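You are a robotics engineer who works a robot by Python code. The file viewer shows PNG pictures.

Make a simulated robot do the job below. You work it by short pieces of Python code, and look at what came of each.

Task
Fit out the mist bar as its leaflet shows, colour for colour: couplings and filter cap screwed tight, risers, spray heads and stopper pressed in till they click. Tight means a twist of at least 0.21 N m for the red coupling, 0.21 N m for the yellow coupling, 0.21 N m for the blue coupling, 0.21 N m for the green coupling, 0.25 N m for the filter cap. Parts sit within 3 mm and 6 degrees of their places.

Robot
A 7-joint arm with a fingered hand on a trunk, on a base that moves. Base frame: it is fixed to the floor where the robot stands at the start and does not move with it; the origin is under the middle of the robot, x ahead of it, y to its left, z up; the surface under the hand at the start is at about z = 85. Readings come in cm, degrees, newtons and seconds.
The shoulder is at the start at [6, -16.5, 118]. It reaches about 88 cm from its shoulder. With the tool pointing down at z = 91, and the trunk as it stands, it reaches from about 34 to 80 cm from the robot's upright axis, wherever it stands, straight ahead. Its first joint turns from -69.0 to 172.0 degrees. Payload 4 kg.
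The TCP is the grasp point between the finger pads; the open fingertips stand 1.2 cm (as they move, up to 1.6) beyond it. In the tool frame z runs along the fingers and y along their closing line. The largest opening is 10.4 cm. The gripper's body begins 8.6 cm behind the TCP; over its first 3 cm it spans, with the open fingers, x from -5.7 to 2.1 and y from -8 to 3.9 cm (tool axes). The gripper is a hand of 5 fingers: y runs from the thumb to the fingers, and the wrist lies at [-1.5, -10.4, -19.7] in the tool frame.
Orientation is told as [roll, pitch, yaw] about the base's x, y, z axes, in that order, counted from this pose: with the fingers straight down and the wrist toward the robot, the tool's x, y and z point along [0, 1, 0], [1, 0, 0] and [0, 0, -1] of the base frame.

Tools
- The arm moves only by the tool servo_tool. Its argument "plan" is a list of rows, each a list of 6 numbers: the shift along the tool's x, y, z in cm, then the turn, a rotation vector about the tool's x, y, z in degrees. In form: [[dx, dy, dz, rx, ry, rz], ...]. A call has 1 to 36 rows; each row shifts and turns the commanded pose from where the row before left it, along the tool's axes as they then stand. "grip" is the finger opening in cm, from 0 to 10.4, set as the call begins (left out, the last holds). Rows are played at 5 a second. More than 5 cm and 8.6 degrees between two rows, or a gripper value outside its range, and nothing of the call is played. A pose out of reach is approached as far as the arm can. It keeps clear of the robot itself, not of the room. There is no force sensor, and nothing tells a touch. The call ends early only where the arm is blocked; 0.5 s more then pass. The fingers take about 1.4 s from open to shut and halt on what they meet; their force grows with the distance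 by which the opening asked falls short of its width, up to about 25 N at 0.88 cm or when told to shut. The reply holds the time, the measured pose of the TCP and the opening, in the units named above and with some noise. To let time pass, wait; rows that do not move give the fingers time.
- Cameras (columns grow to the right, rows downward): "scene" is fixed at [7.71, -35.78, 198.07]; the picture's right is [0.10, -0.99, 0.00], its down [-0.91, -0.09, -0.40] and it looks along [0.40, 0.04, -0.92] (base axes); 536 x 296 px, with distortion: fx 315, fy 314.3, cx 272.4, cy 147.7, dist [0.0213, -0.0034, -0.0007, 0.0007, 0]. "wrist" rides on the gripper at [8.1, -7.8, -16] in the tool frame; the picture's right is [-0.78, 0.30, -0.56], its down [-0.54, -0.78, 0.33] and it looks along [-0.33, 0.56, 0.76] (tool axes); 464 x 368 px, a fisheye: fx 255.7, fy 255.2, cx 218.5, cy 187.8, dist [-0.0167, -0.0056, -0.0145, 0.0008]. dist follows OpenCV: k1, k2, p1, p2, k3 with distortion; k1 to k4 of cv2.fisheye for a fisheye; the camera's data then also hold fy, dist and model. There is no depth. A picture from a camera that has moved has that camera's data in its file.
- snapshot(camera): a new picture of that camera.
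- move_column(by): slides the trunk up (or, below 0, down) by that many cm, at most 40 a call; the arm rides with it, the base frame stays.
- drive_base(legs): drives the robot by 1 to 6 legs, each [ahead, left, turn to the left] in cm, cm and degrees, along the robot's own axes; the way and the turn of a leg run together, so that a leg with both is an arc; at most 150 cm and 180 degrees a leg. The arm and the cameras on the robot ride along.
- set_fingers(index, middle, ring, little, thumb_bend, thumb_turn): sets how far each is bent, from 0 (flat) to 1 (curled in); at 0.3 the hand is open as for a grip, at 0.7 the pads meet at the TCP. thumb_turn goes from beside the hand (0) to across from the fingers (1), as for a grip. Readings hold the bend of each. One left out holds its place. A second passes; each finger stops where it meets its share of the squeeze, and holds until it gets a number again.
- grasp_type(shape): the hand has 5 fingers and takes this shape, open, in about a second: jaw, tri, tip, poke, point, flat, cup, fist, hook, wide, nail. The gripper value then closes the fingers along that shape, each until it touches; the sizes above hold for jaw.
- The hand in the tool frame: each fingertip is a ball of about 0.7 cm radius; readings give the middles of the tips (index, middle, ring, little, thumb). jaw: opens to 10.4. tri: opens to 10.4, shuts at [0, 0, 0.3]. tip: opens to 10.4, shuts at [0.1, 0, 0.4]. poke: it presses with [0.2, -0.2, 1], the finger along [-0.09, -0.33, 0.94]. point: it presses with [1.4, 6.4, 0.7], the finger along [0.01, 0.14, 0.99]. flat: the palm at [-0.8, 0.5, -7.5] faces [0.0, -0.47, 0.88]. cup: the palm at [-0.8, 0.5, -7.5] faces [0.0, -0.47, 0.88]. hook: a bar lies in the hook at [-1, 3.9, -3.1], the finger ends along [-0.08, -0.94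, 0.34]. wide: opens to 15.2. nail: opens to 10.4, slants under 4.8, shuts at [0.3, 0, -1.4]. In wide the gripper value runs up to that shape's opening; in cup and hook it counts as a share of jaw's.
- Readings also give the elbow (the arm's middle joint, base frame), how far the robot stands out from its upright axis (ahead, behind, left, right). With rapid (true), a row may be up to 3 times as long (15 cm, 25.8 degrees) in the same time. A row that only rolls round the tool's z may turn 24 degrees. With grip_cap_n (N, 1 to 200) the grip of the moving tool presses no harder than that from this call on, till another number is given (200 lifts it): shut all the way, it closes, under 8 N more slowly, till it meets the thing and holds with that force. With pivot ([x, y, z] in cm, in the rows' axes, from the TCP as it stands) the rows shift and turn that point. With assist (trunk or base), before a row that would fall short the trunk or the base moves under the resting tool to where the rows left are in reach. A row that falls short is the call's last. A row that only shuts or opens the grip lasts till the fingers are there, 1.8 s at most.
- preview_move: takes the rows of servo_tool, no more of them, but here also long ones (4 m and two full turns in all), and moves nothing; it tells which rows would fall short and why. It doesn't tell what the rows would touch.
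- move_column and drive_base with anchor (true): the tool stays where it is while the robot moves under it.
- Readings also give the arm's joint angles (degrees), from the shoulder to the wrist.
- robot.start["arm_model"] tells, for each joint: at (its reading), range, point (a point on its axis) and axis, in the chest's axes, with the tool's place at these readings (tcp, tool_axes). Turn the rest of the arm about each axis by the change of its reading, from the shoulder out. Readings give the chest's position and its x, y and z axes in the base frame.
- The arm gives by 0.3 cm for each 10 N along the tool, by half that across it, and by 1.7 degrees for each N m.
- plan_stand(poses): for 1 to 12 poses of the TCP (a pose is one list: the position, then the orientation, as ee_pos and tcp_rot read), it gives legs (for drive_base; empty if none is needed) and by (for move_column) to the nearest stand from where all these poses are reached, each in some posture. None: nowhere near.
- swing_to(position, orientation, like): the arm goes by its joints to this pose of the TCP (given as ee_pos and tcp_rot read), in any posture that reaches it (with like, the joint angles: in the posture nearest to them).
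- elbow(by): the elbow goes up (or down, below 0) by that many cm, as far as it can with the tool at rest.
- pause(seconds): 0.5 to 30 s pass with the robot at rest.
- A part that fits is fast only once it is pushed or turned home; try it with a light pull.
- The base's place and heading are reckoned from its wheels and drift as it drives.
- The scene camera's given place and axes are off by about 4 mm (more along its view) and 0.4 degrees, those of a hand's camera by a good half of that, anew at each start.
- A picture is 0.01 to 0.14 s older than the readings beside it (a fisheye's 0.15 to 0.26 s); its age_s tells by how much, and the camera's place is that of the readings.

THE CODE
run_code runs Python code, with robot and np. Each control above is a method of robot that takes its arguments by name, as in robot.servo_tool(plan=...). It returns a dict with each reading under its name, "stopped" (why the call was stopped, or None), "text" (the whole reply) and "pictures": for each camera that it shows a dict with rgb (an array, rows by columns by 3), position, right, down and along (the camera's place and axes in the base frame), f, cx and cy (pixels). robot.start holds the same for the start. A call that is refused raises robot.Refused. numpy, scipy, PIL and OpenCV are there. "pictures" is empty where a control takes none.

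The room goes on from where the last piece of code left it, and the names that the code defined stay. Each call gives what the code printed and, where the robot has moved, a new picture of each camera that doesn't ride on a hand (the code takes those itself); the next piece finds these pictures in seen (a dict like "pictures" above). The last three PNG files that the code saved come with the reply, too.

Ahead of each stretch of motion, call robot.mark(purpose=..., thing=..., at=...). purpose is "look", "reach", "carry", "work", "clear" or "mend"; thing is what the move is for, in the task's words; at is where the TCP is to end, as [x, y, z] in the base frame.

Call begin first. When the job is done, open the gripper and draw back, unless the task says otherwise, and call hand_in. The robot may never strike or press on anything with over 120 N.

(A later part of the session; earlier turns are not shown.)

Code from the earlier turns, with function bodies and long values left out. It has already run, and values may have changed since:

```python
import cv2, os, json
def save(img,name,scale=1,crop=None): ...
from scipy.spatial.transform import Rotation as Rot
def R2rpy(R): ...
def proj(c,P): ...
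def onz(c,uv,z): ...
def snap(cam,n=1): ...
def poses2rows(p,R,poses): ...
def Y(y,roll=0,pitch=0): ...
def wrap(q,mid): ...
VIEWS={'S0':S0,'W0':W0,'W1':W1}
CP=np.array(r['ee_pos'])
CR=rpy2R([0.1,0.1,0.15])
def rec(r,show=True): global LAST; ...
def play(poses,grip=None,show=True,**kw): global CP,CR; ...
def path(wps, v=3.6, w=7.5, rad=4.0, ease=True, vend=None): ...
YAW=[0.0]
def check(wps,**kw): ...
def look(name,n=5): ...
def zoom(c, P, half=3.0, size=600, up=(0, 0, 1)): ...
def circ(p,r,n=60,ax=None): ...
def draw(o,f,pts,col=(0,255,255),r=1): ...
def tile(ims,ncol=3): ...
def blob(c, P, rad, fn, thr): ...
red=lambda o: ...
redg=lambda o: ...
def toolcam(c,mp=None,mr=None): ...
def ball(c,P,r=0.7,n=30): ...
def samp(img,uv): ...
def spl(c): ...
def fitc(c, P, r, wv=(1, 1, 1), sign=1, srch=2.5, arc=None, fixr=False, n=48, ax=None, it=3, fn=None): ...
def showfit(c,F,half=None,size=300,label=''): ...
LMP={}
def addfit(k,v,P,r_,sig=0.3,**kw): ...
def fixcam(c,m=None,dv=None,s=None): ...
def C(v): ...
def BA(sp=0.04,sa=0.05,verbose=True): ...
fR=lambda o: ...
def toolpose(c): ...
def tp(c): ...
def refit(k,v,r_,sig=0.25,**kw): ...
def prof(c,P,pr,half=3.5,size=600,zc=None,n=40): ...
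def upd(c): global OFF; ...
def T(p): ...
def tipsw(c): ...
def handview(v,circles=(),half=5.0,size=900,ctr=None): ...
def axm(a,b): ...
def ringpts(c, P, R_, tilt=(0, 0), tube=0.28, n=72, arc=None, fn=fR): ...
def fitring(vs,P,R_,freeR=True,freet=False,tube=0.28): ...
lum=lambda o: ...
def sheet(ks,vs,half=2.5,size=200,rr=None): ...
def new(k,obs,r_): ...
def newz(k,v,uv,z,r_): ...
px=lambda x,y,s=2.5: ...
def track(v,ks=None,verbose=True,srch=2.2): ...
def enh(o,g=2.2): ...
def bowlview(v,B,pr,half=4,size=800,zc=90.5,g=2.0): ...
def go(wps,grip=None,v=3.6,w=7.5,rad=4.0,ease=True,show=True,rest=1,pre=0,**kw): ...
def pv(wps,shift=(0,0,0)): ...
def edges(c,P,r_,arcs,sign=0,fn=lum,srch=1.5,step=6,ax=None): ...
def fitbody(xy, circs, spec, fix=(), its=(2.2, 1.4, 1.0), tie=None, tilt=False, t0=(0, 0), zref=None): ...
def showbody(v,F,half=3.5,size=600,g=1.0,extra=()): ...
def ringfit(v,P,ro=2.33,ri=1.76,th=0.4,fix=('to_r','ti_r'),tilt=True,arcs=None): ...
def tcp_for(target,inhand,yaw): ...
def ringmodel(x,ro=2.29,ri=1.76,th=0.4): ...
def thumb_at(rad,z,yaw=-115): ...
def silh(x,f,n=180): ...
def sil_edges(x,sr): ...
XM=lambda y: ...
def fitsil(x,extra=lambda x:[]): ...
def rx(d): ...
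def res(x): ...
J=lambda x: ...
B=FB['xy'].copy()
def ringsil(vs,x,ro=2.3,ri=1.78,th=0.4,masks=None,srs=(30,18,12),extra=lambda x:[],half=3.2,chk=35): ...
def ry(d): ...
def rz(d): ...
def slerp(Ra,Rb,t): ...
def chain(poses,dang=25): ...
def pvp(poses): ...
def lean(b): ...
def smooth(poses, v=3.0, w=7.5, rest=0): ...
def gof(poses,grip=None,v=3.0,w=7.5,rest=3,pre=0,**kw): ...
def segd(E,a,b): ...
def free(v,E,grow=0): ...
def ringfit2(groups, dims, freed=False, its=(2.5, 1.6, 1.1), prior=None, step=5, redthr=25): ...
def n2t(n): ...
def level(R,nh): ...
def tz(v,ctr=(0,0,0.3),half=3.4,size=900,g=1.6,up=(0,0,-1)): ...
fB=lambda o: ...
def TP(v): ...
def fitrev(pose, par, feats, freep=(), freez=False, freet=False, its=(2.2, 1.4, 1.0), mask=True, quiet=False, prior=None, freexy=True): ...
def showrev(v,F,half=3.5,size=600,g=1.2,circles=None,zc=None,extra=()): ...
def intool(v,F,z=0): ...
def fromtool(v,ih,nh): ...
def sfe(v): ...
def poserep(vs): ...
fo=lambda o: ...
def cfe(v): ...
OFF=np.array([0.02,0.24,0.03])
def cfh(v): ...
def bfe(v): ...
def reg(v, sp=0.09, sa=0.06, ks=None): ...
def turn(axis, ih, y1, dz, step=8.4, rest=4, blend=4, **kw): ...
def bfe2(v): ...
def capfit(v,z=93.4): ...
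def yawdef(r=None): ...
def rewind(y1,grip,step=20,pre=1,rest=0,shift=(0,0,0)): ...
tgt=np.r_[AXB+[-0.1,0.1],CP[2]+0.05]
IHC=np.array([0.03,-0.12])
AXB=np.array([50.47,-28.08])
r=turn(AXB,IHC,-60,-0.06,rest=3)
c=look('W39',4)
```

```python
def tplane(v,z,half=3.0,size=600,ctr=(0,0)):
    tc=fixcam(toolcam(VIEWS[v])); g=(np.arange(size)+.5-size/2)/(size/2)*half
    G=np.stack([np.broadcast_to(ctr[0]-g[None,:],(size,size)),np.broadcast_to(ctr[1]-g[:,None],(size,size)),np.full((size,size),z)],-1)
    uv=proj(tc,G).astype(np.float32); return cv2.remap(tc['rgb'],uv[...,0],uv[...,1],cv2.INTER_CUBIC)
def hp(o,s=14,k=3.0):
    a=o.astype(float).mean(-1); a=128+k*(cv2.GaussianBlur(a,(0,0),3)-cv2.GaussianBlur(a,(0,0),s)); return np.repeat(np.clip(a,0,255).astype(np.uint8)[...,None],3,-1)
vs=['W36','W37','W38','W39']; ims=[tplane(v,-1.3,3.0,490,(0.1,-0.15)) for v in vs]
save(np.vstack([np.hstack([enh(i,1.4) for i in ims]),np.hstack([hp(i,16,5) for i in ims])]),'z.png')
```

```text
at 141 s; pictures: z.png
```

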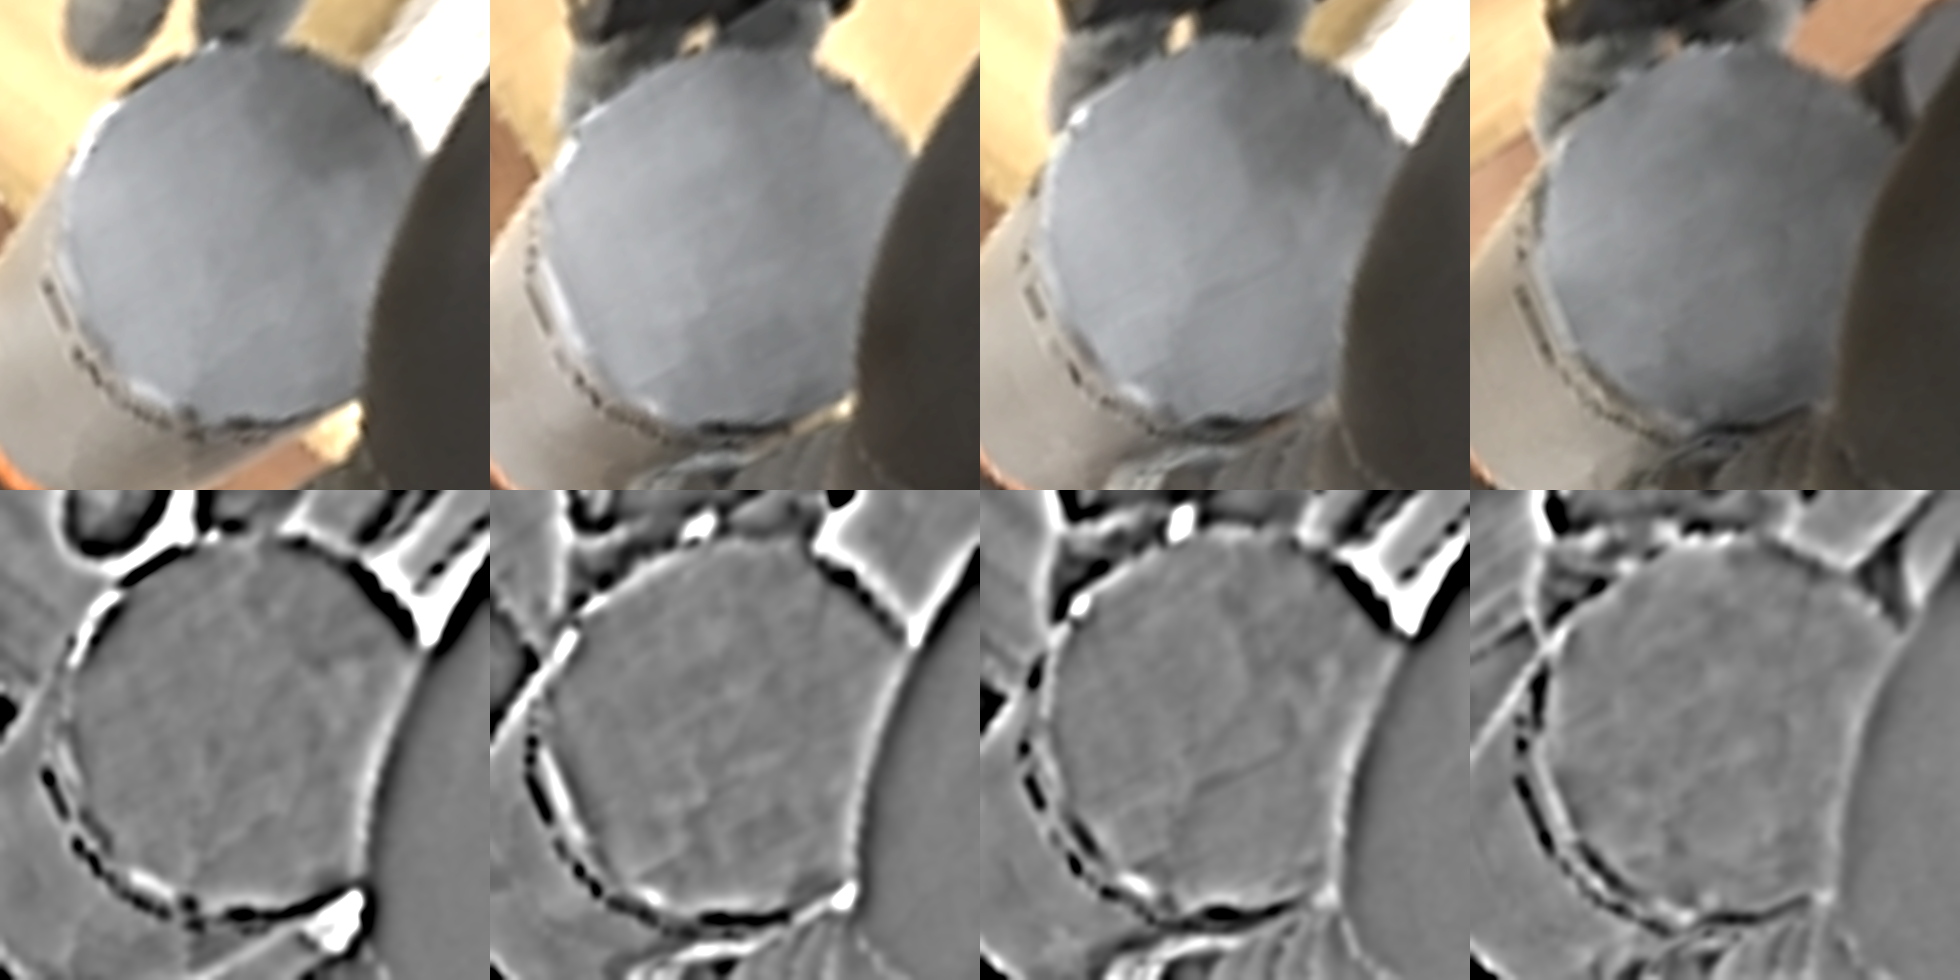

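```python
for i,y1 in enumerate((-120,-180)):
    r=turn(AXB,IHC,y1,-0.03,rest=3); print('yaw gives %.2f'%yawdef(),r['fingertips'][0],r['fingertips'][1],r['fingertips'][4],r['joint angles'])
    v='W4%d'%i; c=look(v,4); print(tp(c)); track(v,srch=3); reg(v); poserep([v])
    if yawdef()>0.6: break
save(np.hstack([tz('W40',(0,0,1),4,900,1.2)[0],tz(v,(0,0,1),4,900,1.2)[0]]),'z.png')
```

```text
t 143.6 pos [49.87, -27.84, 95.07] rot [-0.1, -0.4, -118.6] w 3.37 stopped None | meas-cmd [-0.51  0.33 -0.3 ] [-0.3   0.28  1.4 ]
yaw gives 1.40 [0.95, 2.51, 0.38] [-1.01, 2.15, 0.32] [-1.09, -2.61, 0.16] [108.3, 57.3, -118.7, 107.9, -93.4, 111.0, -14.4]
tool by camera [ 49.93 -27.84  95.02] [  -0.17   -0.38 -118.57] | minus cmd [-0.46  0.33 -0.36] [-0.25  0.33  1.43]
W40 sc1(0.4) sc2(0.1) hG(0.2) hR(0.5) dY(0.2) sc3(0.2)
W40 true-cmd [-0.46  0.36 -0.36] [-0.26  0.33  1.44] | read-cmd [-0.51  0.33 -0.3 ]
at 144 s; pictures: scene, z.png
```

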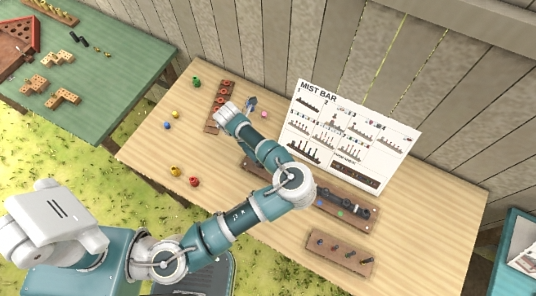

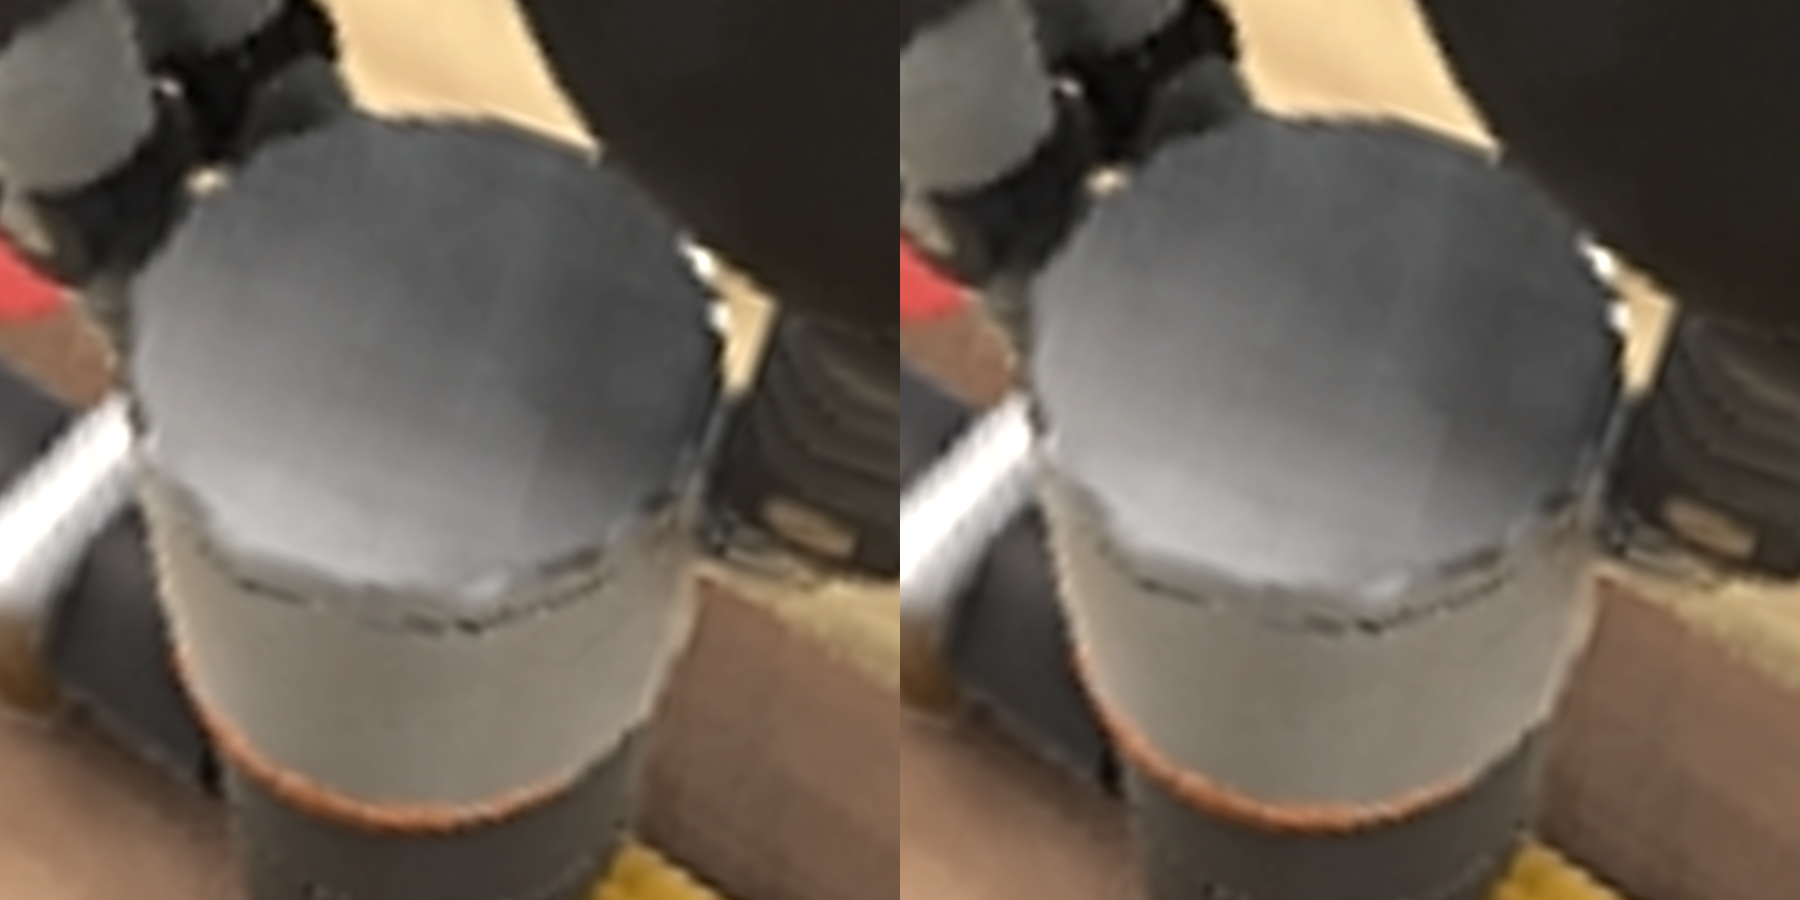

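```python
robot.mark(purpose='clear',thing='filter cap',at=[50.5,-27.9,101])
r=play([(CP,CR)]*3,grip=6.6); print('yaw gives %.2f'%yawdef(),r['fingertips'])
c=look('W41',4); print(tp(c)); track('W41',srch=3); reg('W41'); poserep(['W41'])
print('leaflet foot corner',onz(C('W8'),np.array(px(240,216,3)),85))
P=LMP['stp']; ims=[zoom(C(v),[P[0],P[1],86.3],2.6,400)[0] for v in ['W7','W8','W29','W34','W19']]
ims+=[enh(zoom(C(v),[33.7,-66.0,89.5],3.5,400)[0],1.6) for v in ['S0','W19','W32','W9','W41']]
save(tile(ims,5),'z.png'); save(c['rgb'],'w.png',2)
```

```text
t 145.4 pos [50.44, -28.07, 94.97] rot [-0.3, 0.0, -119.8] w 6.67 stopped None | meas-cmd [ 0.06  0.1  -0.4 ] [0.15 0.26 0.2 ]
yaw gives 0.20 [[0.88, 3.94, 0.39], [-0.91, 4.01, 0.4], [-2.46, -0.63, -5.51], [-3.53, -0.89, -6.19], [0.0, -4.22, 0.28]]
tool by camera [ 50.44 -27.99  95.03] [-3.3000e-01 -3.0000e-02 -1.1985e+02] | minus cmd [ 0.06  0.18 -0.34] [0.14 0.3  0.15]
W41 sc1(0.6) sc2(0.7) hG(0.4) hR(0.6) dY(0.7) sc3(0.5) sc4(0.2)
W41 true-cmd [ 0.1   0.15 -0.35] [0.14 0.28 0.17] | read-cmd [ 0.06  0.1  -0.4 ]
leaflet foot corner [ 76.46227494 -40.24536931  85.        ]
at 145 s; pictures: scene, z.png, w.png
```

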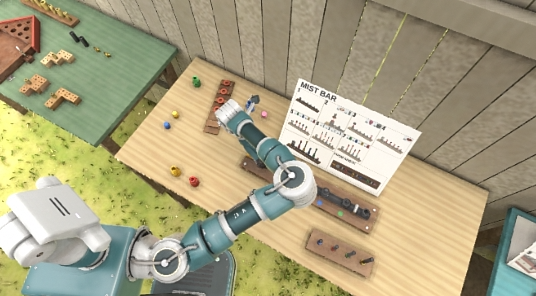

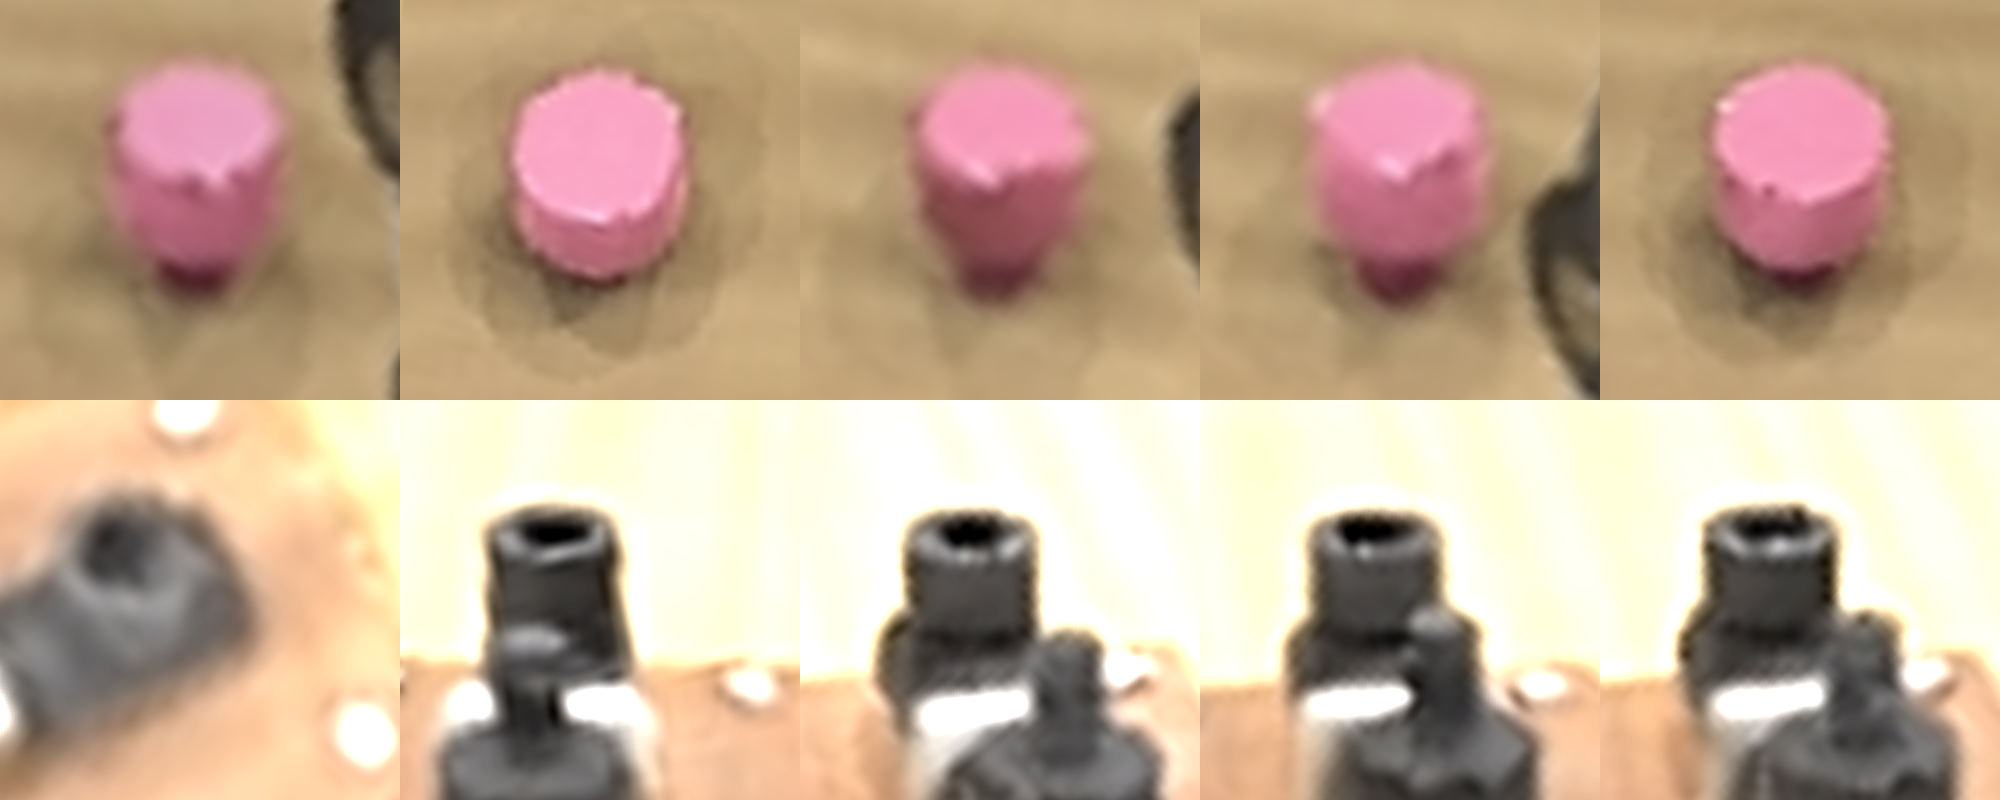

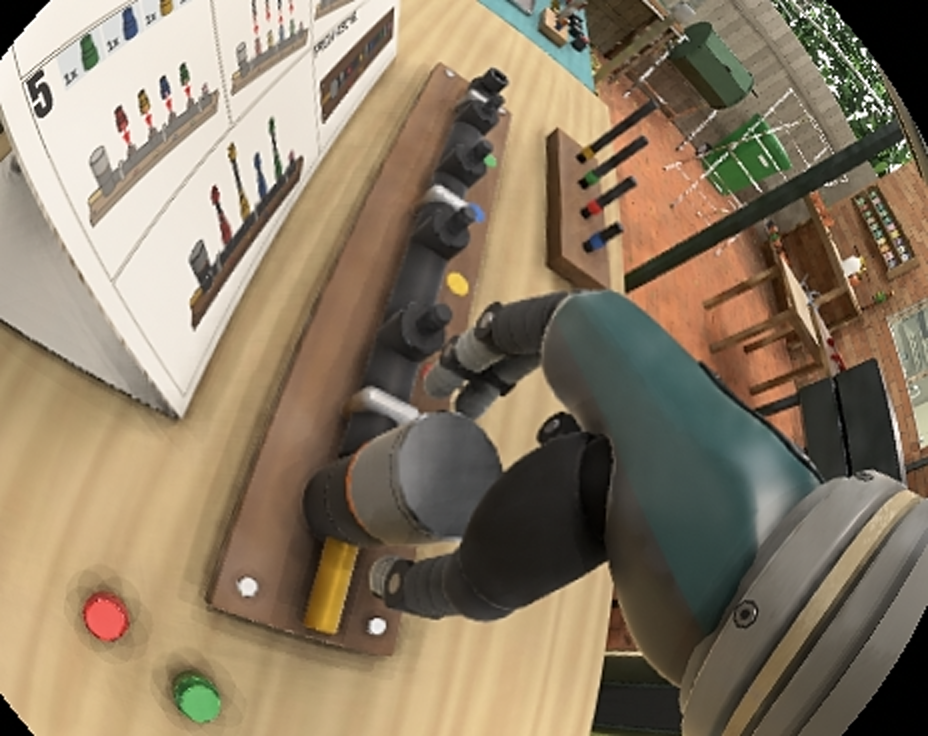

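```python
def rebase(dp,da=(0,0,0)):
    global CP,CR,OFF
    CP=CP+np.array(dp,float); CR=Rot.from_rotvec(np.radians(da)).as_matrix()@CR; OFF=np.zeros(3)
rebase([0.07,0.18,-0.33],[0.1,0.15,0.12]); YAW[0]=wrap(R2rpy(CR)[2],YAW[0])
fp=lambda o:o[...,2]+0.3*o[...,0]-0.5*o[...,1]
STP=dict(zt=2.69,rt=1.05,zh=1.2,rh=1.1,rs=0.55,z0=0.0)
def stfe(v,stem=True): return [('c',v,'zt','rt',[(100,260)],0),('c',v,'zt','rt',[(-70,70)],1),('s',v,(1.4,2.3),'rh',(-1,1),0),('c',v,'zh','rh',[(-70,70)],0)]+([('c',v,'z0','rs',[(-70,70)],-1)] if stem else [])
FST=fitrev(np.r_[LMP['stp'][:2],85,0,0],STP,stfe('W7')+stfe('W8',0)+stfe('W29')+stfe('W34')+stfe('W19',0)+stfe('W36')+stfe('W25',0),freep=('zt','rt','zh','rh','rs'))
ims=[showrev(v,FST,2.4,400) for v in('W7','W8','W34','W19','W36')]
new('sock',[('S0',zoom(C('S0'),[33.7,-66,89.5],3.5,400)[2](np.array([122,145.]))),('W19',zoom(C('W19'),[33.7,-66,89.5],3.5,400)[2](np.array([152,133.]))),('W32',zoom(C('W32'),[33.7,-66,89.5],3.5,400)[2](np.array([170,134.])))],0.62)
bard=(LMP['dG']-LMP['dR'])[:2]; bard/=np.linalg.norm(bard); barn=np.array([-bard[1],bard[0]]); print('bar heading',np.degrees(np.arctan2(bard[1],bard[0])),[(k,np.round([(LMP[k][:2]-B)@bard,(LMP[k][:2]-B)@barn],2)) for k in('dR','dY','dB','dG','sock')])
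OUT={k:B+bard*((LMP['d'+k][:2]-B)@bard) for k in 'RYBG'}; print(OUT)
for k,v in (('R','W22'),('Y','W22'),('R','W18'),('Y','W41'),('R','W7')):
    o,f,_=zoom(C(v),np.r_[OUT[k],90],2.8,400); o=enh(o,1.8)
    for z,r_ in((89.8,1.45),(91.6,0.6)): draw(o,f,circ(np.r_[OUT[k],z],r_,24))
    ims.append(o)
save(tile(ims,5),'z.png')
```

```text
pose [ 71.409 -26.002  85.   ] [0. 0.] sd [0.02 0.01 0.   0.   0.  ] {'zt': 2.72, 'rt': 1.05, 'zh': 1.22, 'rh': 1.05, 'rs': 0.55} e 0.39 n 644
sock [ 34.86 -65.32  91.28] [array([-0.21,  0.23]), array([-0.13, -0.24]), array([-0.27, -0.17])]
bar heading -112.73139294651997 [('dR', array([ 9.5 , -3.39])), ('dY', array([17.52, -3.39])), ('dB', array([25.55, -3.42])), ('dG', array([33.6 , -3.39])), ('sock', array([4.061e+01, 4.000e-02]))]
{'R': array([ 46.84190505, -36.61155437]), 'Y': array([ 43.74374926, -44.00655054]), 'B': array([ 40.6408348, -51.4129052]), 'G': array([ 37.52960631, -58.83910464])}
at 145 s; pictures: z.png
```

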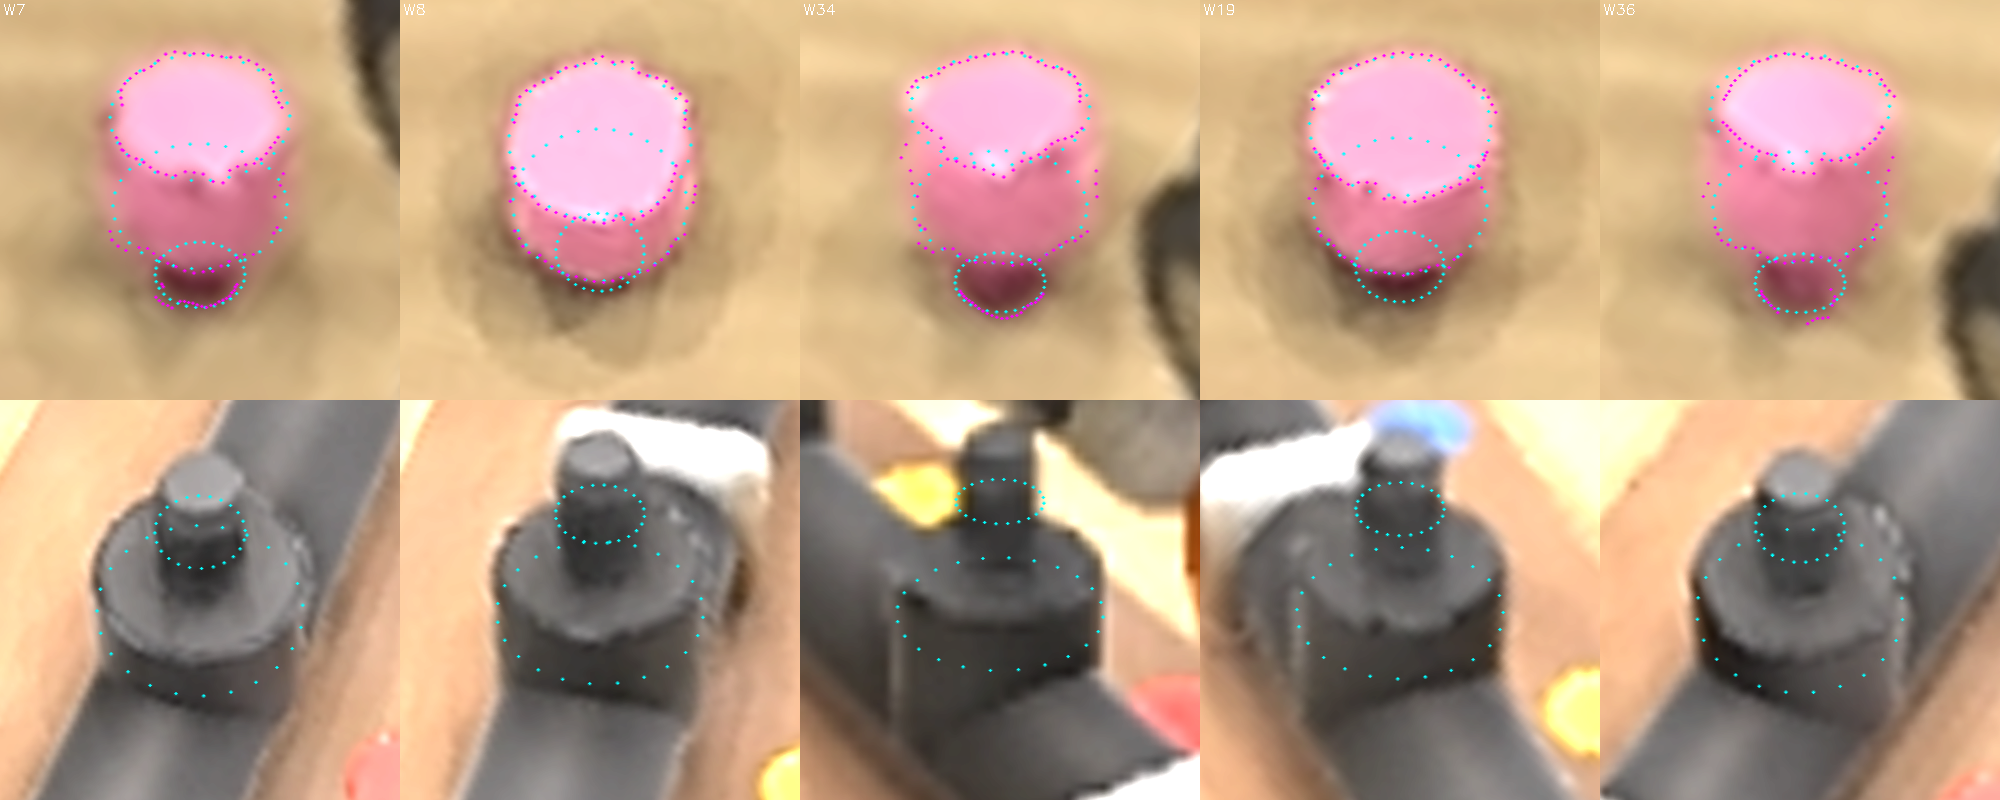

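```python
import inspect
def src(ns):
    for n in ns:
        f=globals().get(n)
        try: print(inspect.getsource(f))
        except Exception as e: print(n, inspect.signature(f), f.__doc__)
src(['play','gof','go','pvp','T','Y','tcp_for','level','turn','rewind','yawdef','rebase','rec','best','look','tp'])
```

```text
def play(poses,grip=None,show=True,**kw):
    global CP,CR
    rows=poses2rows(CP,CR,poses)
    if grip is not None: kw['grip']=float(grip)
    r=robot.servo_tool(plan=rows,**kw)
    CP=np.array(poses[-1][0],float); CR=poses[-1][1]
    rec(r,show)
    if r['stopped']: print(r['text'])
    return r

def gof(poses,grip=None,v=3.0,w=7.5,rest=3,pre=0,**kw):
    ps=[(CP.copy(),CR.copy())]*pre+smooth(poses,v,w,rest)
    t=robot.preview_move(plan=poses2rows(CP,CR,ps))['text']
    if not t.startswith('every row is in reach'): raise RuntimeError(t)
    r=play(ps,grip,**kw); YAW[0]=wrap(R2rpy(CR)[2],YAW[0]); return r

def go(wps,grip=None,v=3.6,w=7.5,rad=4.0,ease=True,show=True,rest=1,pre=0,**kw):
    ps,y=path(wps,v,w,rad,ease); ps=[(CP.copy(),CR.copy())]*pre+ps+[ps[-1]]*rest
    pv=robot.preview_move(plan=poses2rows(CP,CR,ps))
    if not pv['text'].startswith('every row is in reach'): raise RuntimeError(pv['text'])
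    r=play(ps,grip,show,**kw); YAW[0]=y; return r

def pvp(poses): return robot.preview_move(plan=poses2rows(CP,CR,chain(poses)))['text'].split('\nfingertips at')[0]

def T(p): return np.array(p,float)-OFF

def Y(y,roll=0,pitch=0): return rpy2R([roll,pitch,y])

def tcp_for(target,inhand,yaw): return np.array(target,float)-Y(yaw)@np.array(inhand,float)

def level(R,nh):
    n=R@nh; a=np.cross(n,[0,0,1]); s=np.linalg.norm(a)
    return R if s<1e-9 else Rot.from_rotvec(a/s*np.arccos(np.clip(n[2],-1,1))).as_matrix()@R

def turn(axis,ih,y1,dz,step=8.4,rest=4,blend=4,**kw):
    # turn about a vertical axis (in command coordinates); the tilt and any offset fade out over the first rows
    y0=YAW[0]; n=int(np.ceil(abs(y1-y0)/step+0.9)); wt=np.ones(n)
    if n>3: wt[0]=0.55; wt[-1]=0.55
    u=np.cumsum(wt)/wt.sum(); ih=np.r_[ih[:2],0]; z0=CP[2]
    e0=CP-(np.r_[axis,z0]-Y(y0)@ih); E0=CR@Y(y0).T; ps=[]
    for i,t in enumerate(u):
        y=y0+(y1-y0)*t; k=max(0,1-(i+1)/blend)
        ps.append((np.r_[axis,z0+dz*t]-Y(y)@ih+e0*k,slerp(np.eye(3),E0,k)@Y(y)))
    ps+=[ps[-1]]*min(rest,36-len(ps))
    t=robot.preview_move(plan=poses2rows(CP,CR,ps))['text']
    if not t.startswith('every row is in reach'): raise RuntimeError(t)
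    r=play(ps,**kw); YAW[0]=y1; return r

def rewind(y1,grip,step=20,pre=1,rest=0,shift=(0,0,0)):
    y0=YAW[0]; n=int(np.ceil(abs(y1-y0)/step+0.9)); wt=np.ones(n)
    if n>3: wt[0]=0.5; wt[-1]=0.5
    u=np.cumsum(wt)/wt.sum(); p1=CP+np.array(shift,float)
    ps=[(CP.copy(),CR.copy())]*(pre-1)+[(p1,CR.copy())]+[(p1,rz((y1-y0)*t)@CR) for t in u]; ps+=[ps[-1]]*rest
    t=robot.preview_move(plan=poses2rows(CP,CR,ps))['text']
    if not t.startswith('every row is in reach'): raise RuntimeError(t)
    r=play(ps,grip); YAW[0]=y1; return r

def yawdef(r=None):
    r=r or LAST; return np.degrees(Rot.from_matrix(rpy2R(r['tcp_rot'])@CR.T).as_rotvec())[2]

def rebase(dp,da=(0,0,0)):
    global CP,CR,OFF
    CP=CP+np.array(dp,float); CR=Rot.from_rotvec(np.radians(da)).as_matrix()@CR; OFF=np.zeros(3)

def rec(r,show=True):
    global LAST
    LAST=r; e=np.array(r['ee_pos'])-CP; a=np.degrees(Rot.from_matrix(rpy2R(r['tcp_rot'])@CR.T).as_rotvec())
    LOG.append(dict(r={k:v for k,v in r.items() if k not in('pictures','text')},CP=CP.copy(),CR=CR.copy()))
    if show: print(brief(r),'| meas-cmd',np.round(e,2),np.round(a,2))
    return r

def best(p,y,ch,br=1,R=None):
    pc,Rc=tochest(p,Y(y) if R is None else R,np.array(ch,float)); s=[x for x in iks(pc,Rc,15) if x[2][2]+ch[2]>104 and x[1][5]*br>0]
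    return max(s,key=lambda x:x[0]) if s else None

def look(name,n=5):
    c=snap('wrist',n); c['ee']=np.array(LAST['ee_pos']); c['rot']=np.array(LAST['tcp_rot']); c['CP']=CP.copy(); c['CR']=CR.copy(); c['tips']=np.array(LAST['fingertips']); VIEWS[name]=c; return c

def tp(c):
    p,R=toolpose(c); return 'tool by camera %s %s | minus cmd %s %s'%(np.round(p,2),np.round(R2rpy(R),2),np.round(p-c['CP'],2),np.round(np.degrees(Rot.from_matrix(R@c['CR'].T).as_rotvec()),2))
at 145 s; pictures: none, as the robot has not moved
```

```python
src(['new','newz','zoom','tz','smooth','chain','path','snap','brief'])
s=snap('scene',3); save(s['rgb'],'a.png',3)
save(VIEWS['W41']['rgb'],'b.png',2.5)
print(CP,YAW,LAST['joint_angles'] if 'joint_angles' in LAST else LAST.keys())
print(FST['pose'],FST['par'],STP); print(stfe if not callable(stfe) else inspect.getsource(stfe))
```

```text
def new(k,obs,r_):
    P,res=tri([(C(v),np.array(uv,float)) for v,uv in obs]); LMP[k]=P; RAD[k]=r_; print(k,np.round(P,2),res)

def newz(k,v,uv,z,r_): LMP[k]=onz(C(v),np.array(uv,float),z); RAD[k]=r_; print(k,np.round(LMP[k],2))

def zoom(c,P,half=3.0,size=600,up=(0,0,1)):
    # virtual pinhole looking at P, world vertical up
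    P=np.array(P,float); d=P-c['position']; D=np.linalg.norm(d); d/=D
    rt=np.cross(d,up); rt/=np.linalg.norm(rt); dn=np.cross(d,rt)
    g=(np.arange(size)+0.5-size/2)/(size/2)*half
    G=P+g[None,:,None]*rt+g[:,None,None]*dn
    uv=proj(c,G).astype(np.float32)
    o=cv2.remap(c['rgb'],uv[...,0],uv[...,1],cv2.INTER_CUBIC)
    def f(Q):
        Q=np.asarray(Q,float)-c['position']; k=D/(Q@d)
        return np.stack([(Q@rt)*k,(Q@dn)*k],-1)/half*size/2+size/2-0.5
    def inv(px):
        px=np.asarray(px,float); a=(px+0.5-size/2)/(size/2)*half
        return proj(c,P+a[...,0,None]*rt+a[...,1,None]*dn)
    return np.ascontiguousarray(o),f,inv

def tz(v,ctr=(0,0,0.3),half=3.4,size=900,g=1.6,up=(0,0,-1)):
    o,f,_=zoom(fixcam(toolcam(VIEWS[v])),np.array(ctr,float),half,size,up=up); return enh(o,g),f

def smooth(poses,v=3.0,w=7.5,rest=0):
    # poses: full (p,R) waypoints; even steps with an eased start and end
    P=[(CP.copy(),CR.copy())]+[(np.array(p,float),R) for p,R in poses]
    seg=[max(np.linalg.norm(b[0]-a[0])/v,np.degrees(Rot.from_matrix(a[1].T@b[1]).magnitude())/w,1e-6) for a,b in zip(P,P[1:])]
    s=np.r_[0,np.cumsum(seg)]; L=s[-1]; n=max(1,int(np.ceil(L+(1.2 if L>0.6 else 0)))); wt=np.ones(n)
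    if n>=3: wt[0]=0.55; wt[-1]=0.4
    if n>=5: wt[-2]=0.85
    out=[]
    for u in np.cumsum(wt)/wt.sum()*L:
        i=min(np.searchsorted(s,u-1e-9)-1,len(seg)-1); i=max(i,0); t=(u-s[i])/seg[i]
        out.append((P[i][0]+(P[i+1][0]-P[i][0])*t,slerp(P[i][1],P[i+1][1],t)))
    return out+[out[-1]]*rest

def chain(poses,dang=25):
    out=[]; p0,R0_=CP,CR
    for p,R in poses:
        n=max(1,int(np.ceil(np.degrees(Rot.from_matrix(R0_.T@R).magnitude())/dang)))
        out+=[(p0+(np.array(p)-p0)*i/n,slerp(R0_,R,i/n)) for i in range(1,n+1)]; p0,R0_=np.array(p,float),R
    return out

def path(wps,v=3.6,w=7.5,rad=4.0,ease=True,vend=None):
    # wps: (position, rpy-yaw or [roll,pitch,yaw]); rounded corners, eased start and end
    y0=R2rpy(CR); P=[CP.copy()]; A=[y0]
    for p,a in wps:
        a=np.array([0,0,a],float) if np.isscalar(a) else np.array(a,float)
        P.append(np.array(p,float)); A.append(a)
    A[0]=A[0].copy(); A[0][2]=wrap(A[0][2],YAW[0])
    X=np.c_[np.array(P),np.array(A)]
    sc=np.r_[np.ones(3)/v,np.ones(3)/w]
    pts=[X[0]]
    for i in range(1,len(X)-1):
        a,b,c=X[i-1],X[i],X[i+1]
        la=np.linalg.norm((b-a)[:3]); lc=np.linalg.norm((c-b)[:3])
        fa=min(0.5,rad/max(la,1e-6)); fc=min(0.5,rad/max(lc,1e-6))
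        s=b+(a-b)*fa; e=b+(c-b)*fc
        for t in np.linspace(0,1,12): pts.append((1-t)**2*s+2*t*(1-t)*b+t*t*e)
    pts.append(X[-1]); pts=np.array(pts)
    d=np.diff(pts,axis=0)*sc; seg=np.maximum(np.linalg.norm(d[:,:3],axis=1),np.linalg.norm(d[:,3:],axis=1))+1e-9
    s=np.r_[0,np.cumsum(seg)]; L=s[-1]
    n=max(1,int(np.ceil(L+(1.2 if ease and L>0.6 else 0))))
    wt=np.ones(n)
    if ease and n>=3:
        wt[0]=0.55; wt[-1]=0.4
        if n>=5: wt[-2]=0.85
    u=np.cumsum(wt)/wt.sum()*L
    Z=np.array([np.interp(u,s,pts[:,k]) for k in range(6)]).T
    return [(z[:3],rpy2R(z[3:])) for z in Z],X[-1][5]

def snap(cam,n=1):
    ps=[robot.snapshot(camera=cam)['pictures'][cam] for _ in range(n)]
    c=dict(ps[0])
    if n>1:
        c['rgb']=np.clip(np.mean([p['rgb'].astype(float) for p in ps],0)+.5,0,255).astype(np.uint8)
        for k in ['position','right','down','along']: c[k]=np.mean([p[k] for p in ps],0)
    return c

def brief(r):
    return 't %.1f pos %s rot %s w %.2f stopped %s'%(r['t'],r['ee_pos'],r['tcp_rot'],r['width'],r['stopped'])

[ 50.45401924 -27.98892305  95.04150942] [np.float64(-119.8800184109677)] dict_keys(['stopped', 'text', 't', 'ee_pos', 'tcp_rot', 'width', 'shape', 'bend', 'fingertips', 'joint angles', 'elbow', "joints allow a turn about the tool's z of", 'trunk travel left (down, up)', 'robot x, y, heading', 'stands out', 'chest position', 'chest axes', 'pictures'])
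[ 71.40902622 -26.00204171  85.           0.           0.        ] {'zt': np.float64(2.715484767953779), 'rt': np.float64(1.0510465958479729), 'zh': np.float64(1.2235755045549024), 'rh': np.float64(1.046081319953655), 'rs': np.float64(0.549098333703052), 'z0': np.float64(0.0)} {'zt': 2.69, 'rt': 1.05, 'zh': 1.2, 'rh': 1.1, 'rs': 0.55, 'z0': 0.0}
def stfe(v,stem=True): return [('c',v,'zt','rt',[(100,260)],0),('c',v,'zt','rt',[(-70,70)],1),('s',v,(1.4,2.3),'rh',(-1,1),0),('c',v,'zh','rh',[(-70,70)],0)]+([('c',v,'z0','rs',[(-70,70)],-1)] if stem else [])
at 145 s; pictures: a.png, b.png
```

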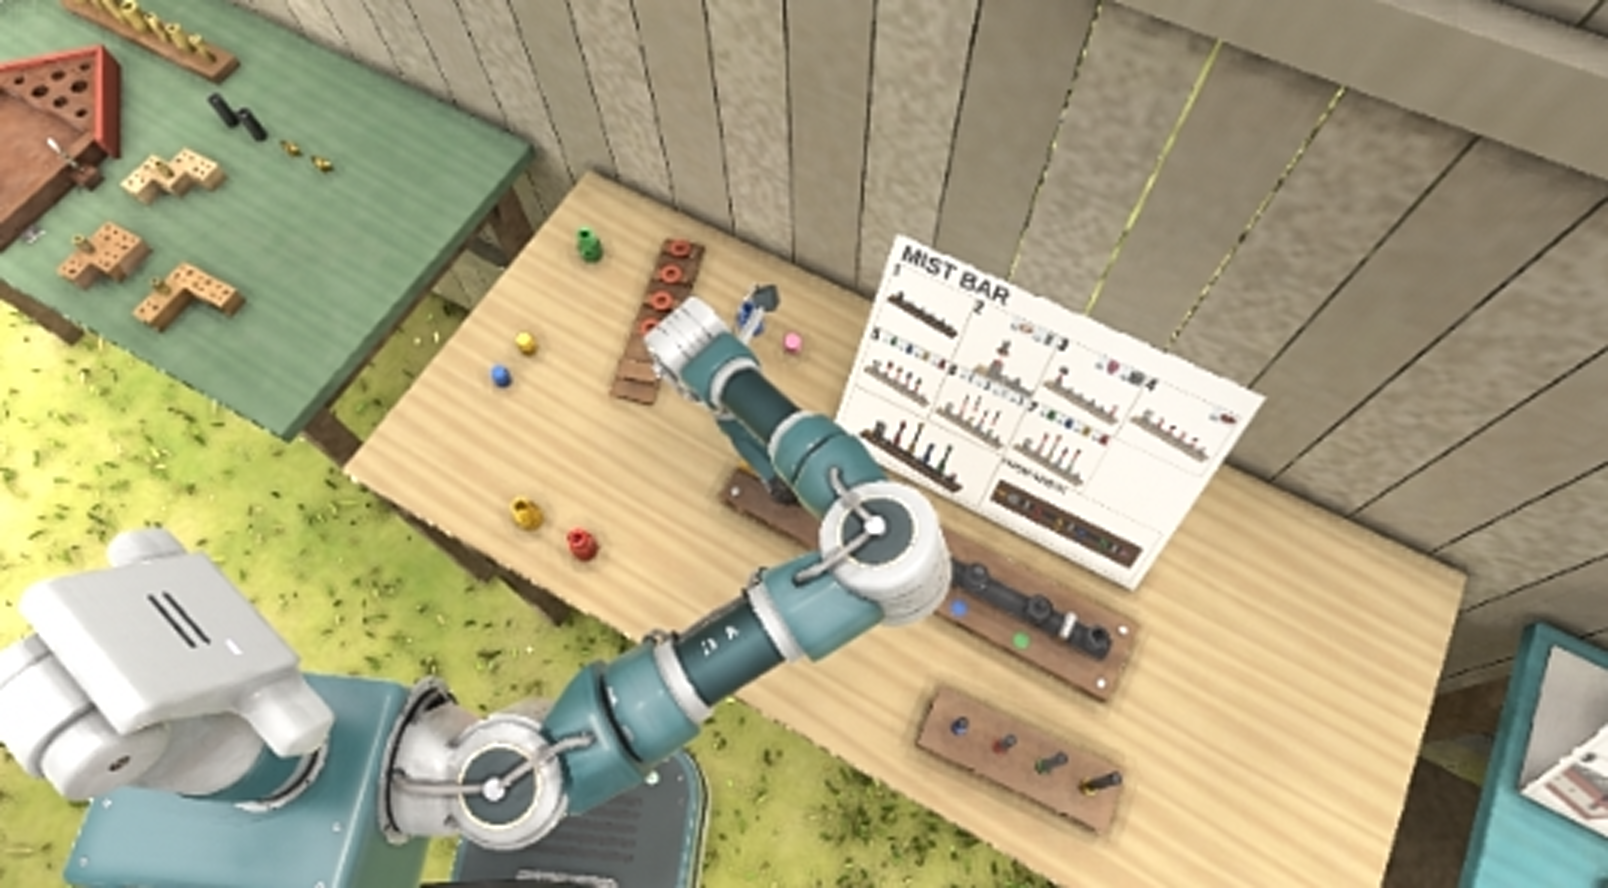

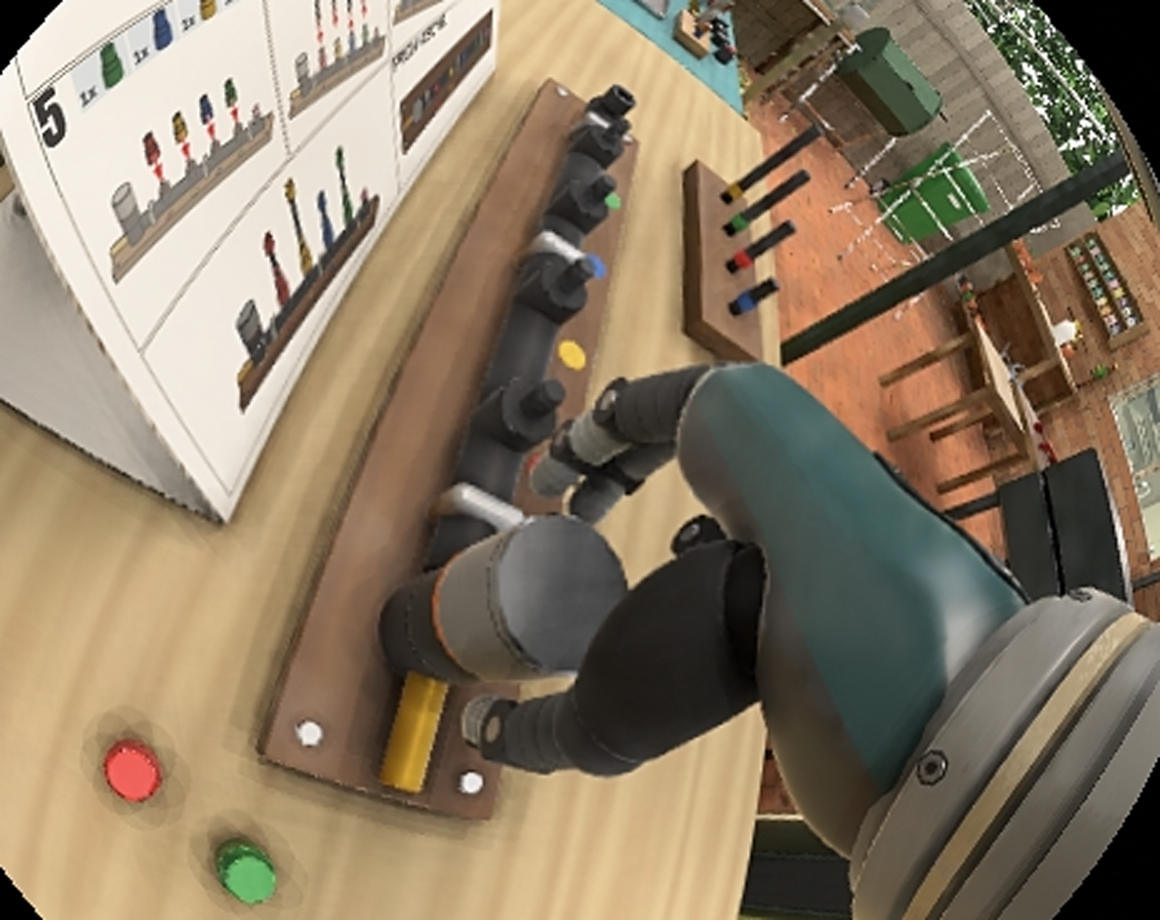

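```python
robot.mark(purpose='reach',thing='stopper',at=[71.4,-26.0,87.35])
r=go([((50.45,-27.95,101.3),-120),((61,-24.5,100.5),-55),((71.4,-25.95,94),-2),((71.4,-26.0,90.6),0)],rest=4,rad=3.0)
c=look('W42'); track('W42',srch=3); reg('W42'); poserep(['W42']); print(r['joint angles'],r['fingertips'],r['chest position'])
save(c['rgb'],'a.png',2.5)
```

```text
t 150.1 pos [71.34, -26.11, 90.62] rot [-0.1, 0.1, 0.1] w 6.67 stopped None | meas-cmd [-0.06 -0.11  0.02] [-0.1  0.1  0.1]
W42 w2(0.7) w3(0.8) w4(0.8) stp(0.7)
W42 true-cmd [ 0.01 -0.13 -0.04] [-0.1   0.09  0.13] | read-cmd [-0.06 -0.11  0.02]
[101.6, 55.7, -120.2, 84.6, -106.0, 38.9, -139.3] [[0.88, 3.94, 0.39], [-0.91, 4.01, 0.4], [-2.54, -0.72, -5.48], [-3.53, -0.89, -6.19], [0.0, -4.22, 0.28]] [6.42, 4.61, 117.95]
at 150 s; pictures: scene, a.png
```

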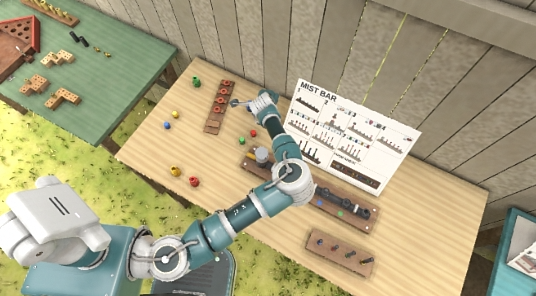

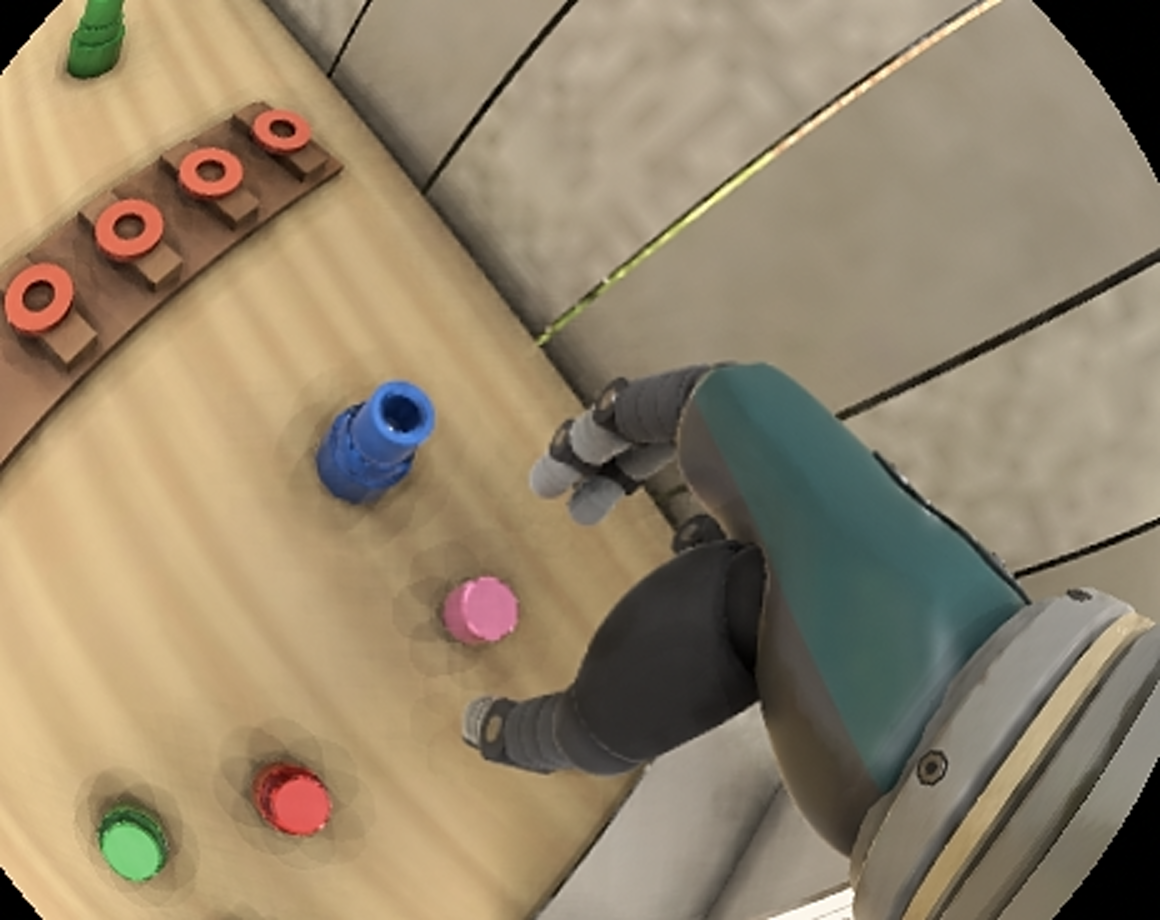

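```python
F=fitrev(FST['pose'],FST['par'],stfe('W42',False))
print(intool('W42',F,2.0))
for k in ['w1','cBh','hR','hG']:
    print(k,np.round(proj(C('W42'),LMP[k]),1))
save(showrev('W42',F,2.5,700),'a.png')
```

```text
pose [ 71.39  -25.999  85.   ] [0. 0.] sd [0.01 0.01 0.   0.   0.  ] {} e 0.43 n 77
(array([ 0.13826082, -0.01278857,  3.55559131]), array([-0.00168721, -0.00154618, -0.99999738]))
w1 [ 14.8 117.8]
cBh [160.2 165.2]
hR [119.6 321.5]
hG [ 51.4 339.6]
at 150 s; pictures: a.png
```

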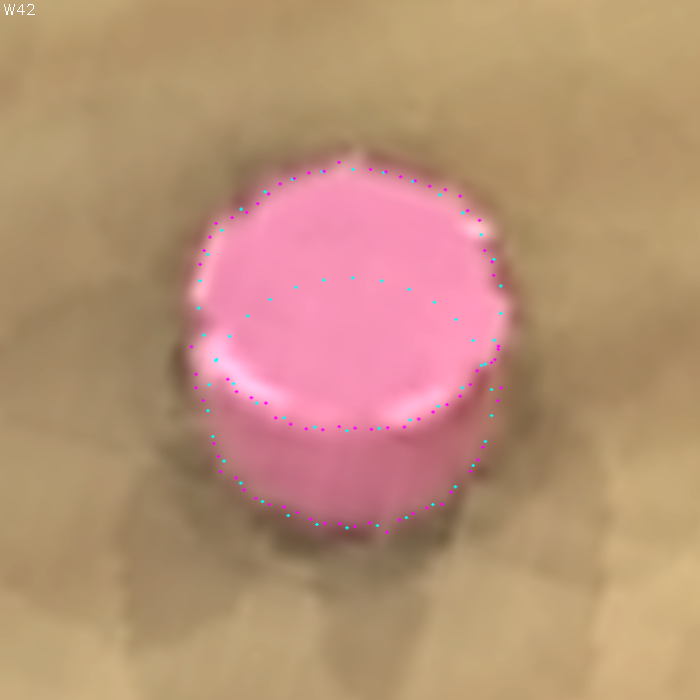

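```python
r=gof([((71.39,-25.87,89.0),Y(0)),((71.39,-25.87,87.5),Y(0))],grip=3.5,v=1.2,rest=2)
c=look('W43',3); F=fitrev(FST['pose'],FST['par'],stfe('W43',False)); print(intool('W43',F,2.1), r['fingertips'])
im=showrev('W43',F,3.5,700); save(im,'a.png')
```

```text
t 151.7 pos [71.37, -25.92, 87.62] rot [-0.1, 0.1, 0.1] w 3.58 stopped None | meas-cmd [-0.02 -0.05  0.12] [-0.1  0.1  0.1]
pose [ 71.385 -25.985  85.   ] [0. 0.] sd [0.01 0.01 0.   0.   0.  ] {} e 0.45 n 73
(array([-0.03293687, -0.00300612,  0.49641407]), array([ 5.32228263e-04, -2.47663102e-03, -9.99996792e-01])) [[0.85, 2.43, 0.36], [-0.89, 2.5, 0.44], [-2.54, -0.72, -5.48], [-3.53, -0.89, -6.19], [-0.03, -2.47, 0.3]]
at 152 s; pictures: scene, a.png
```

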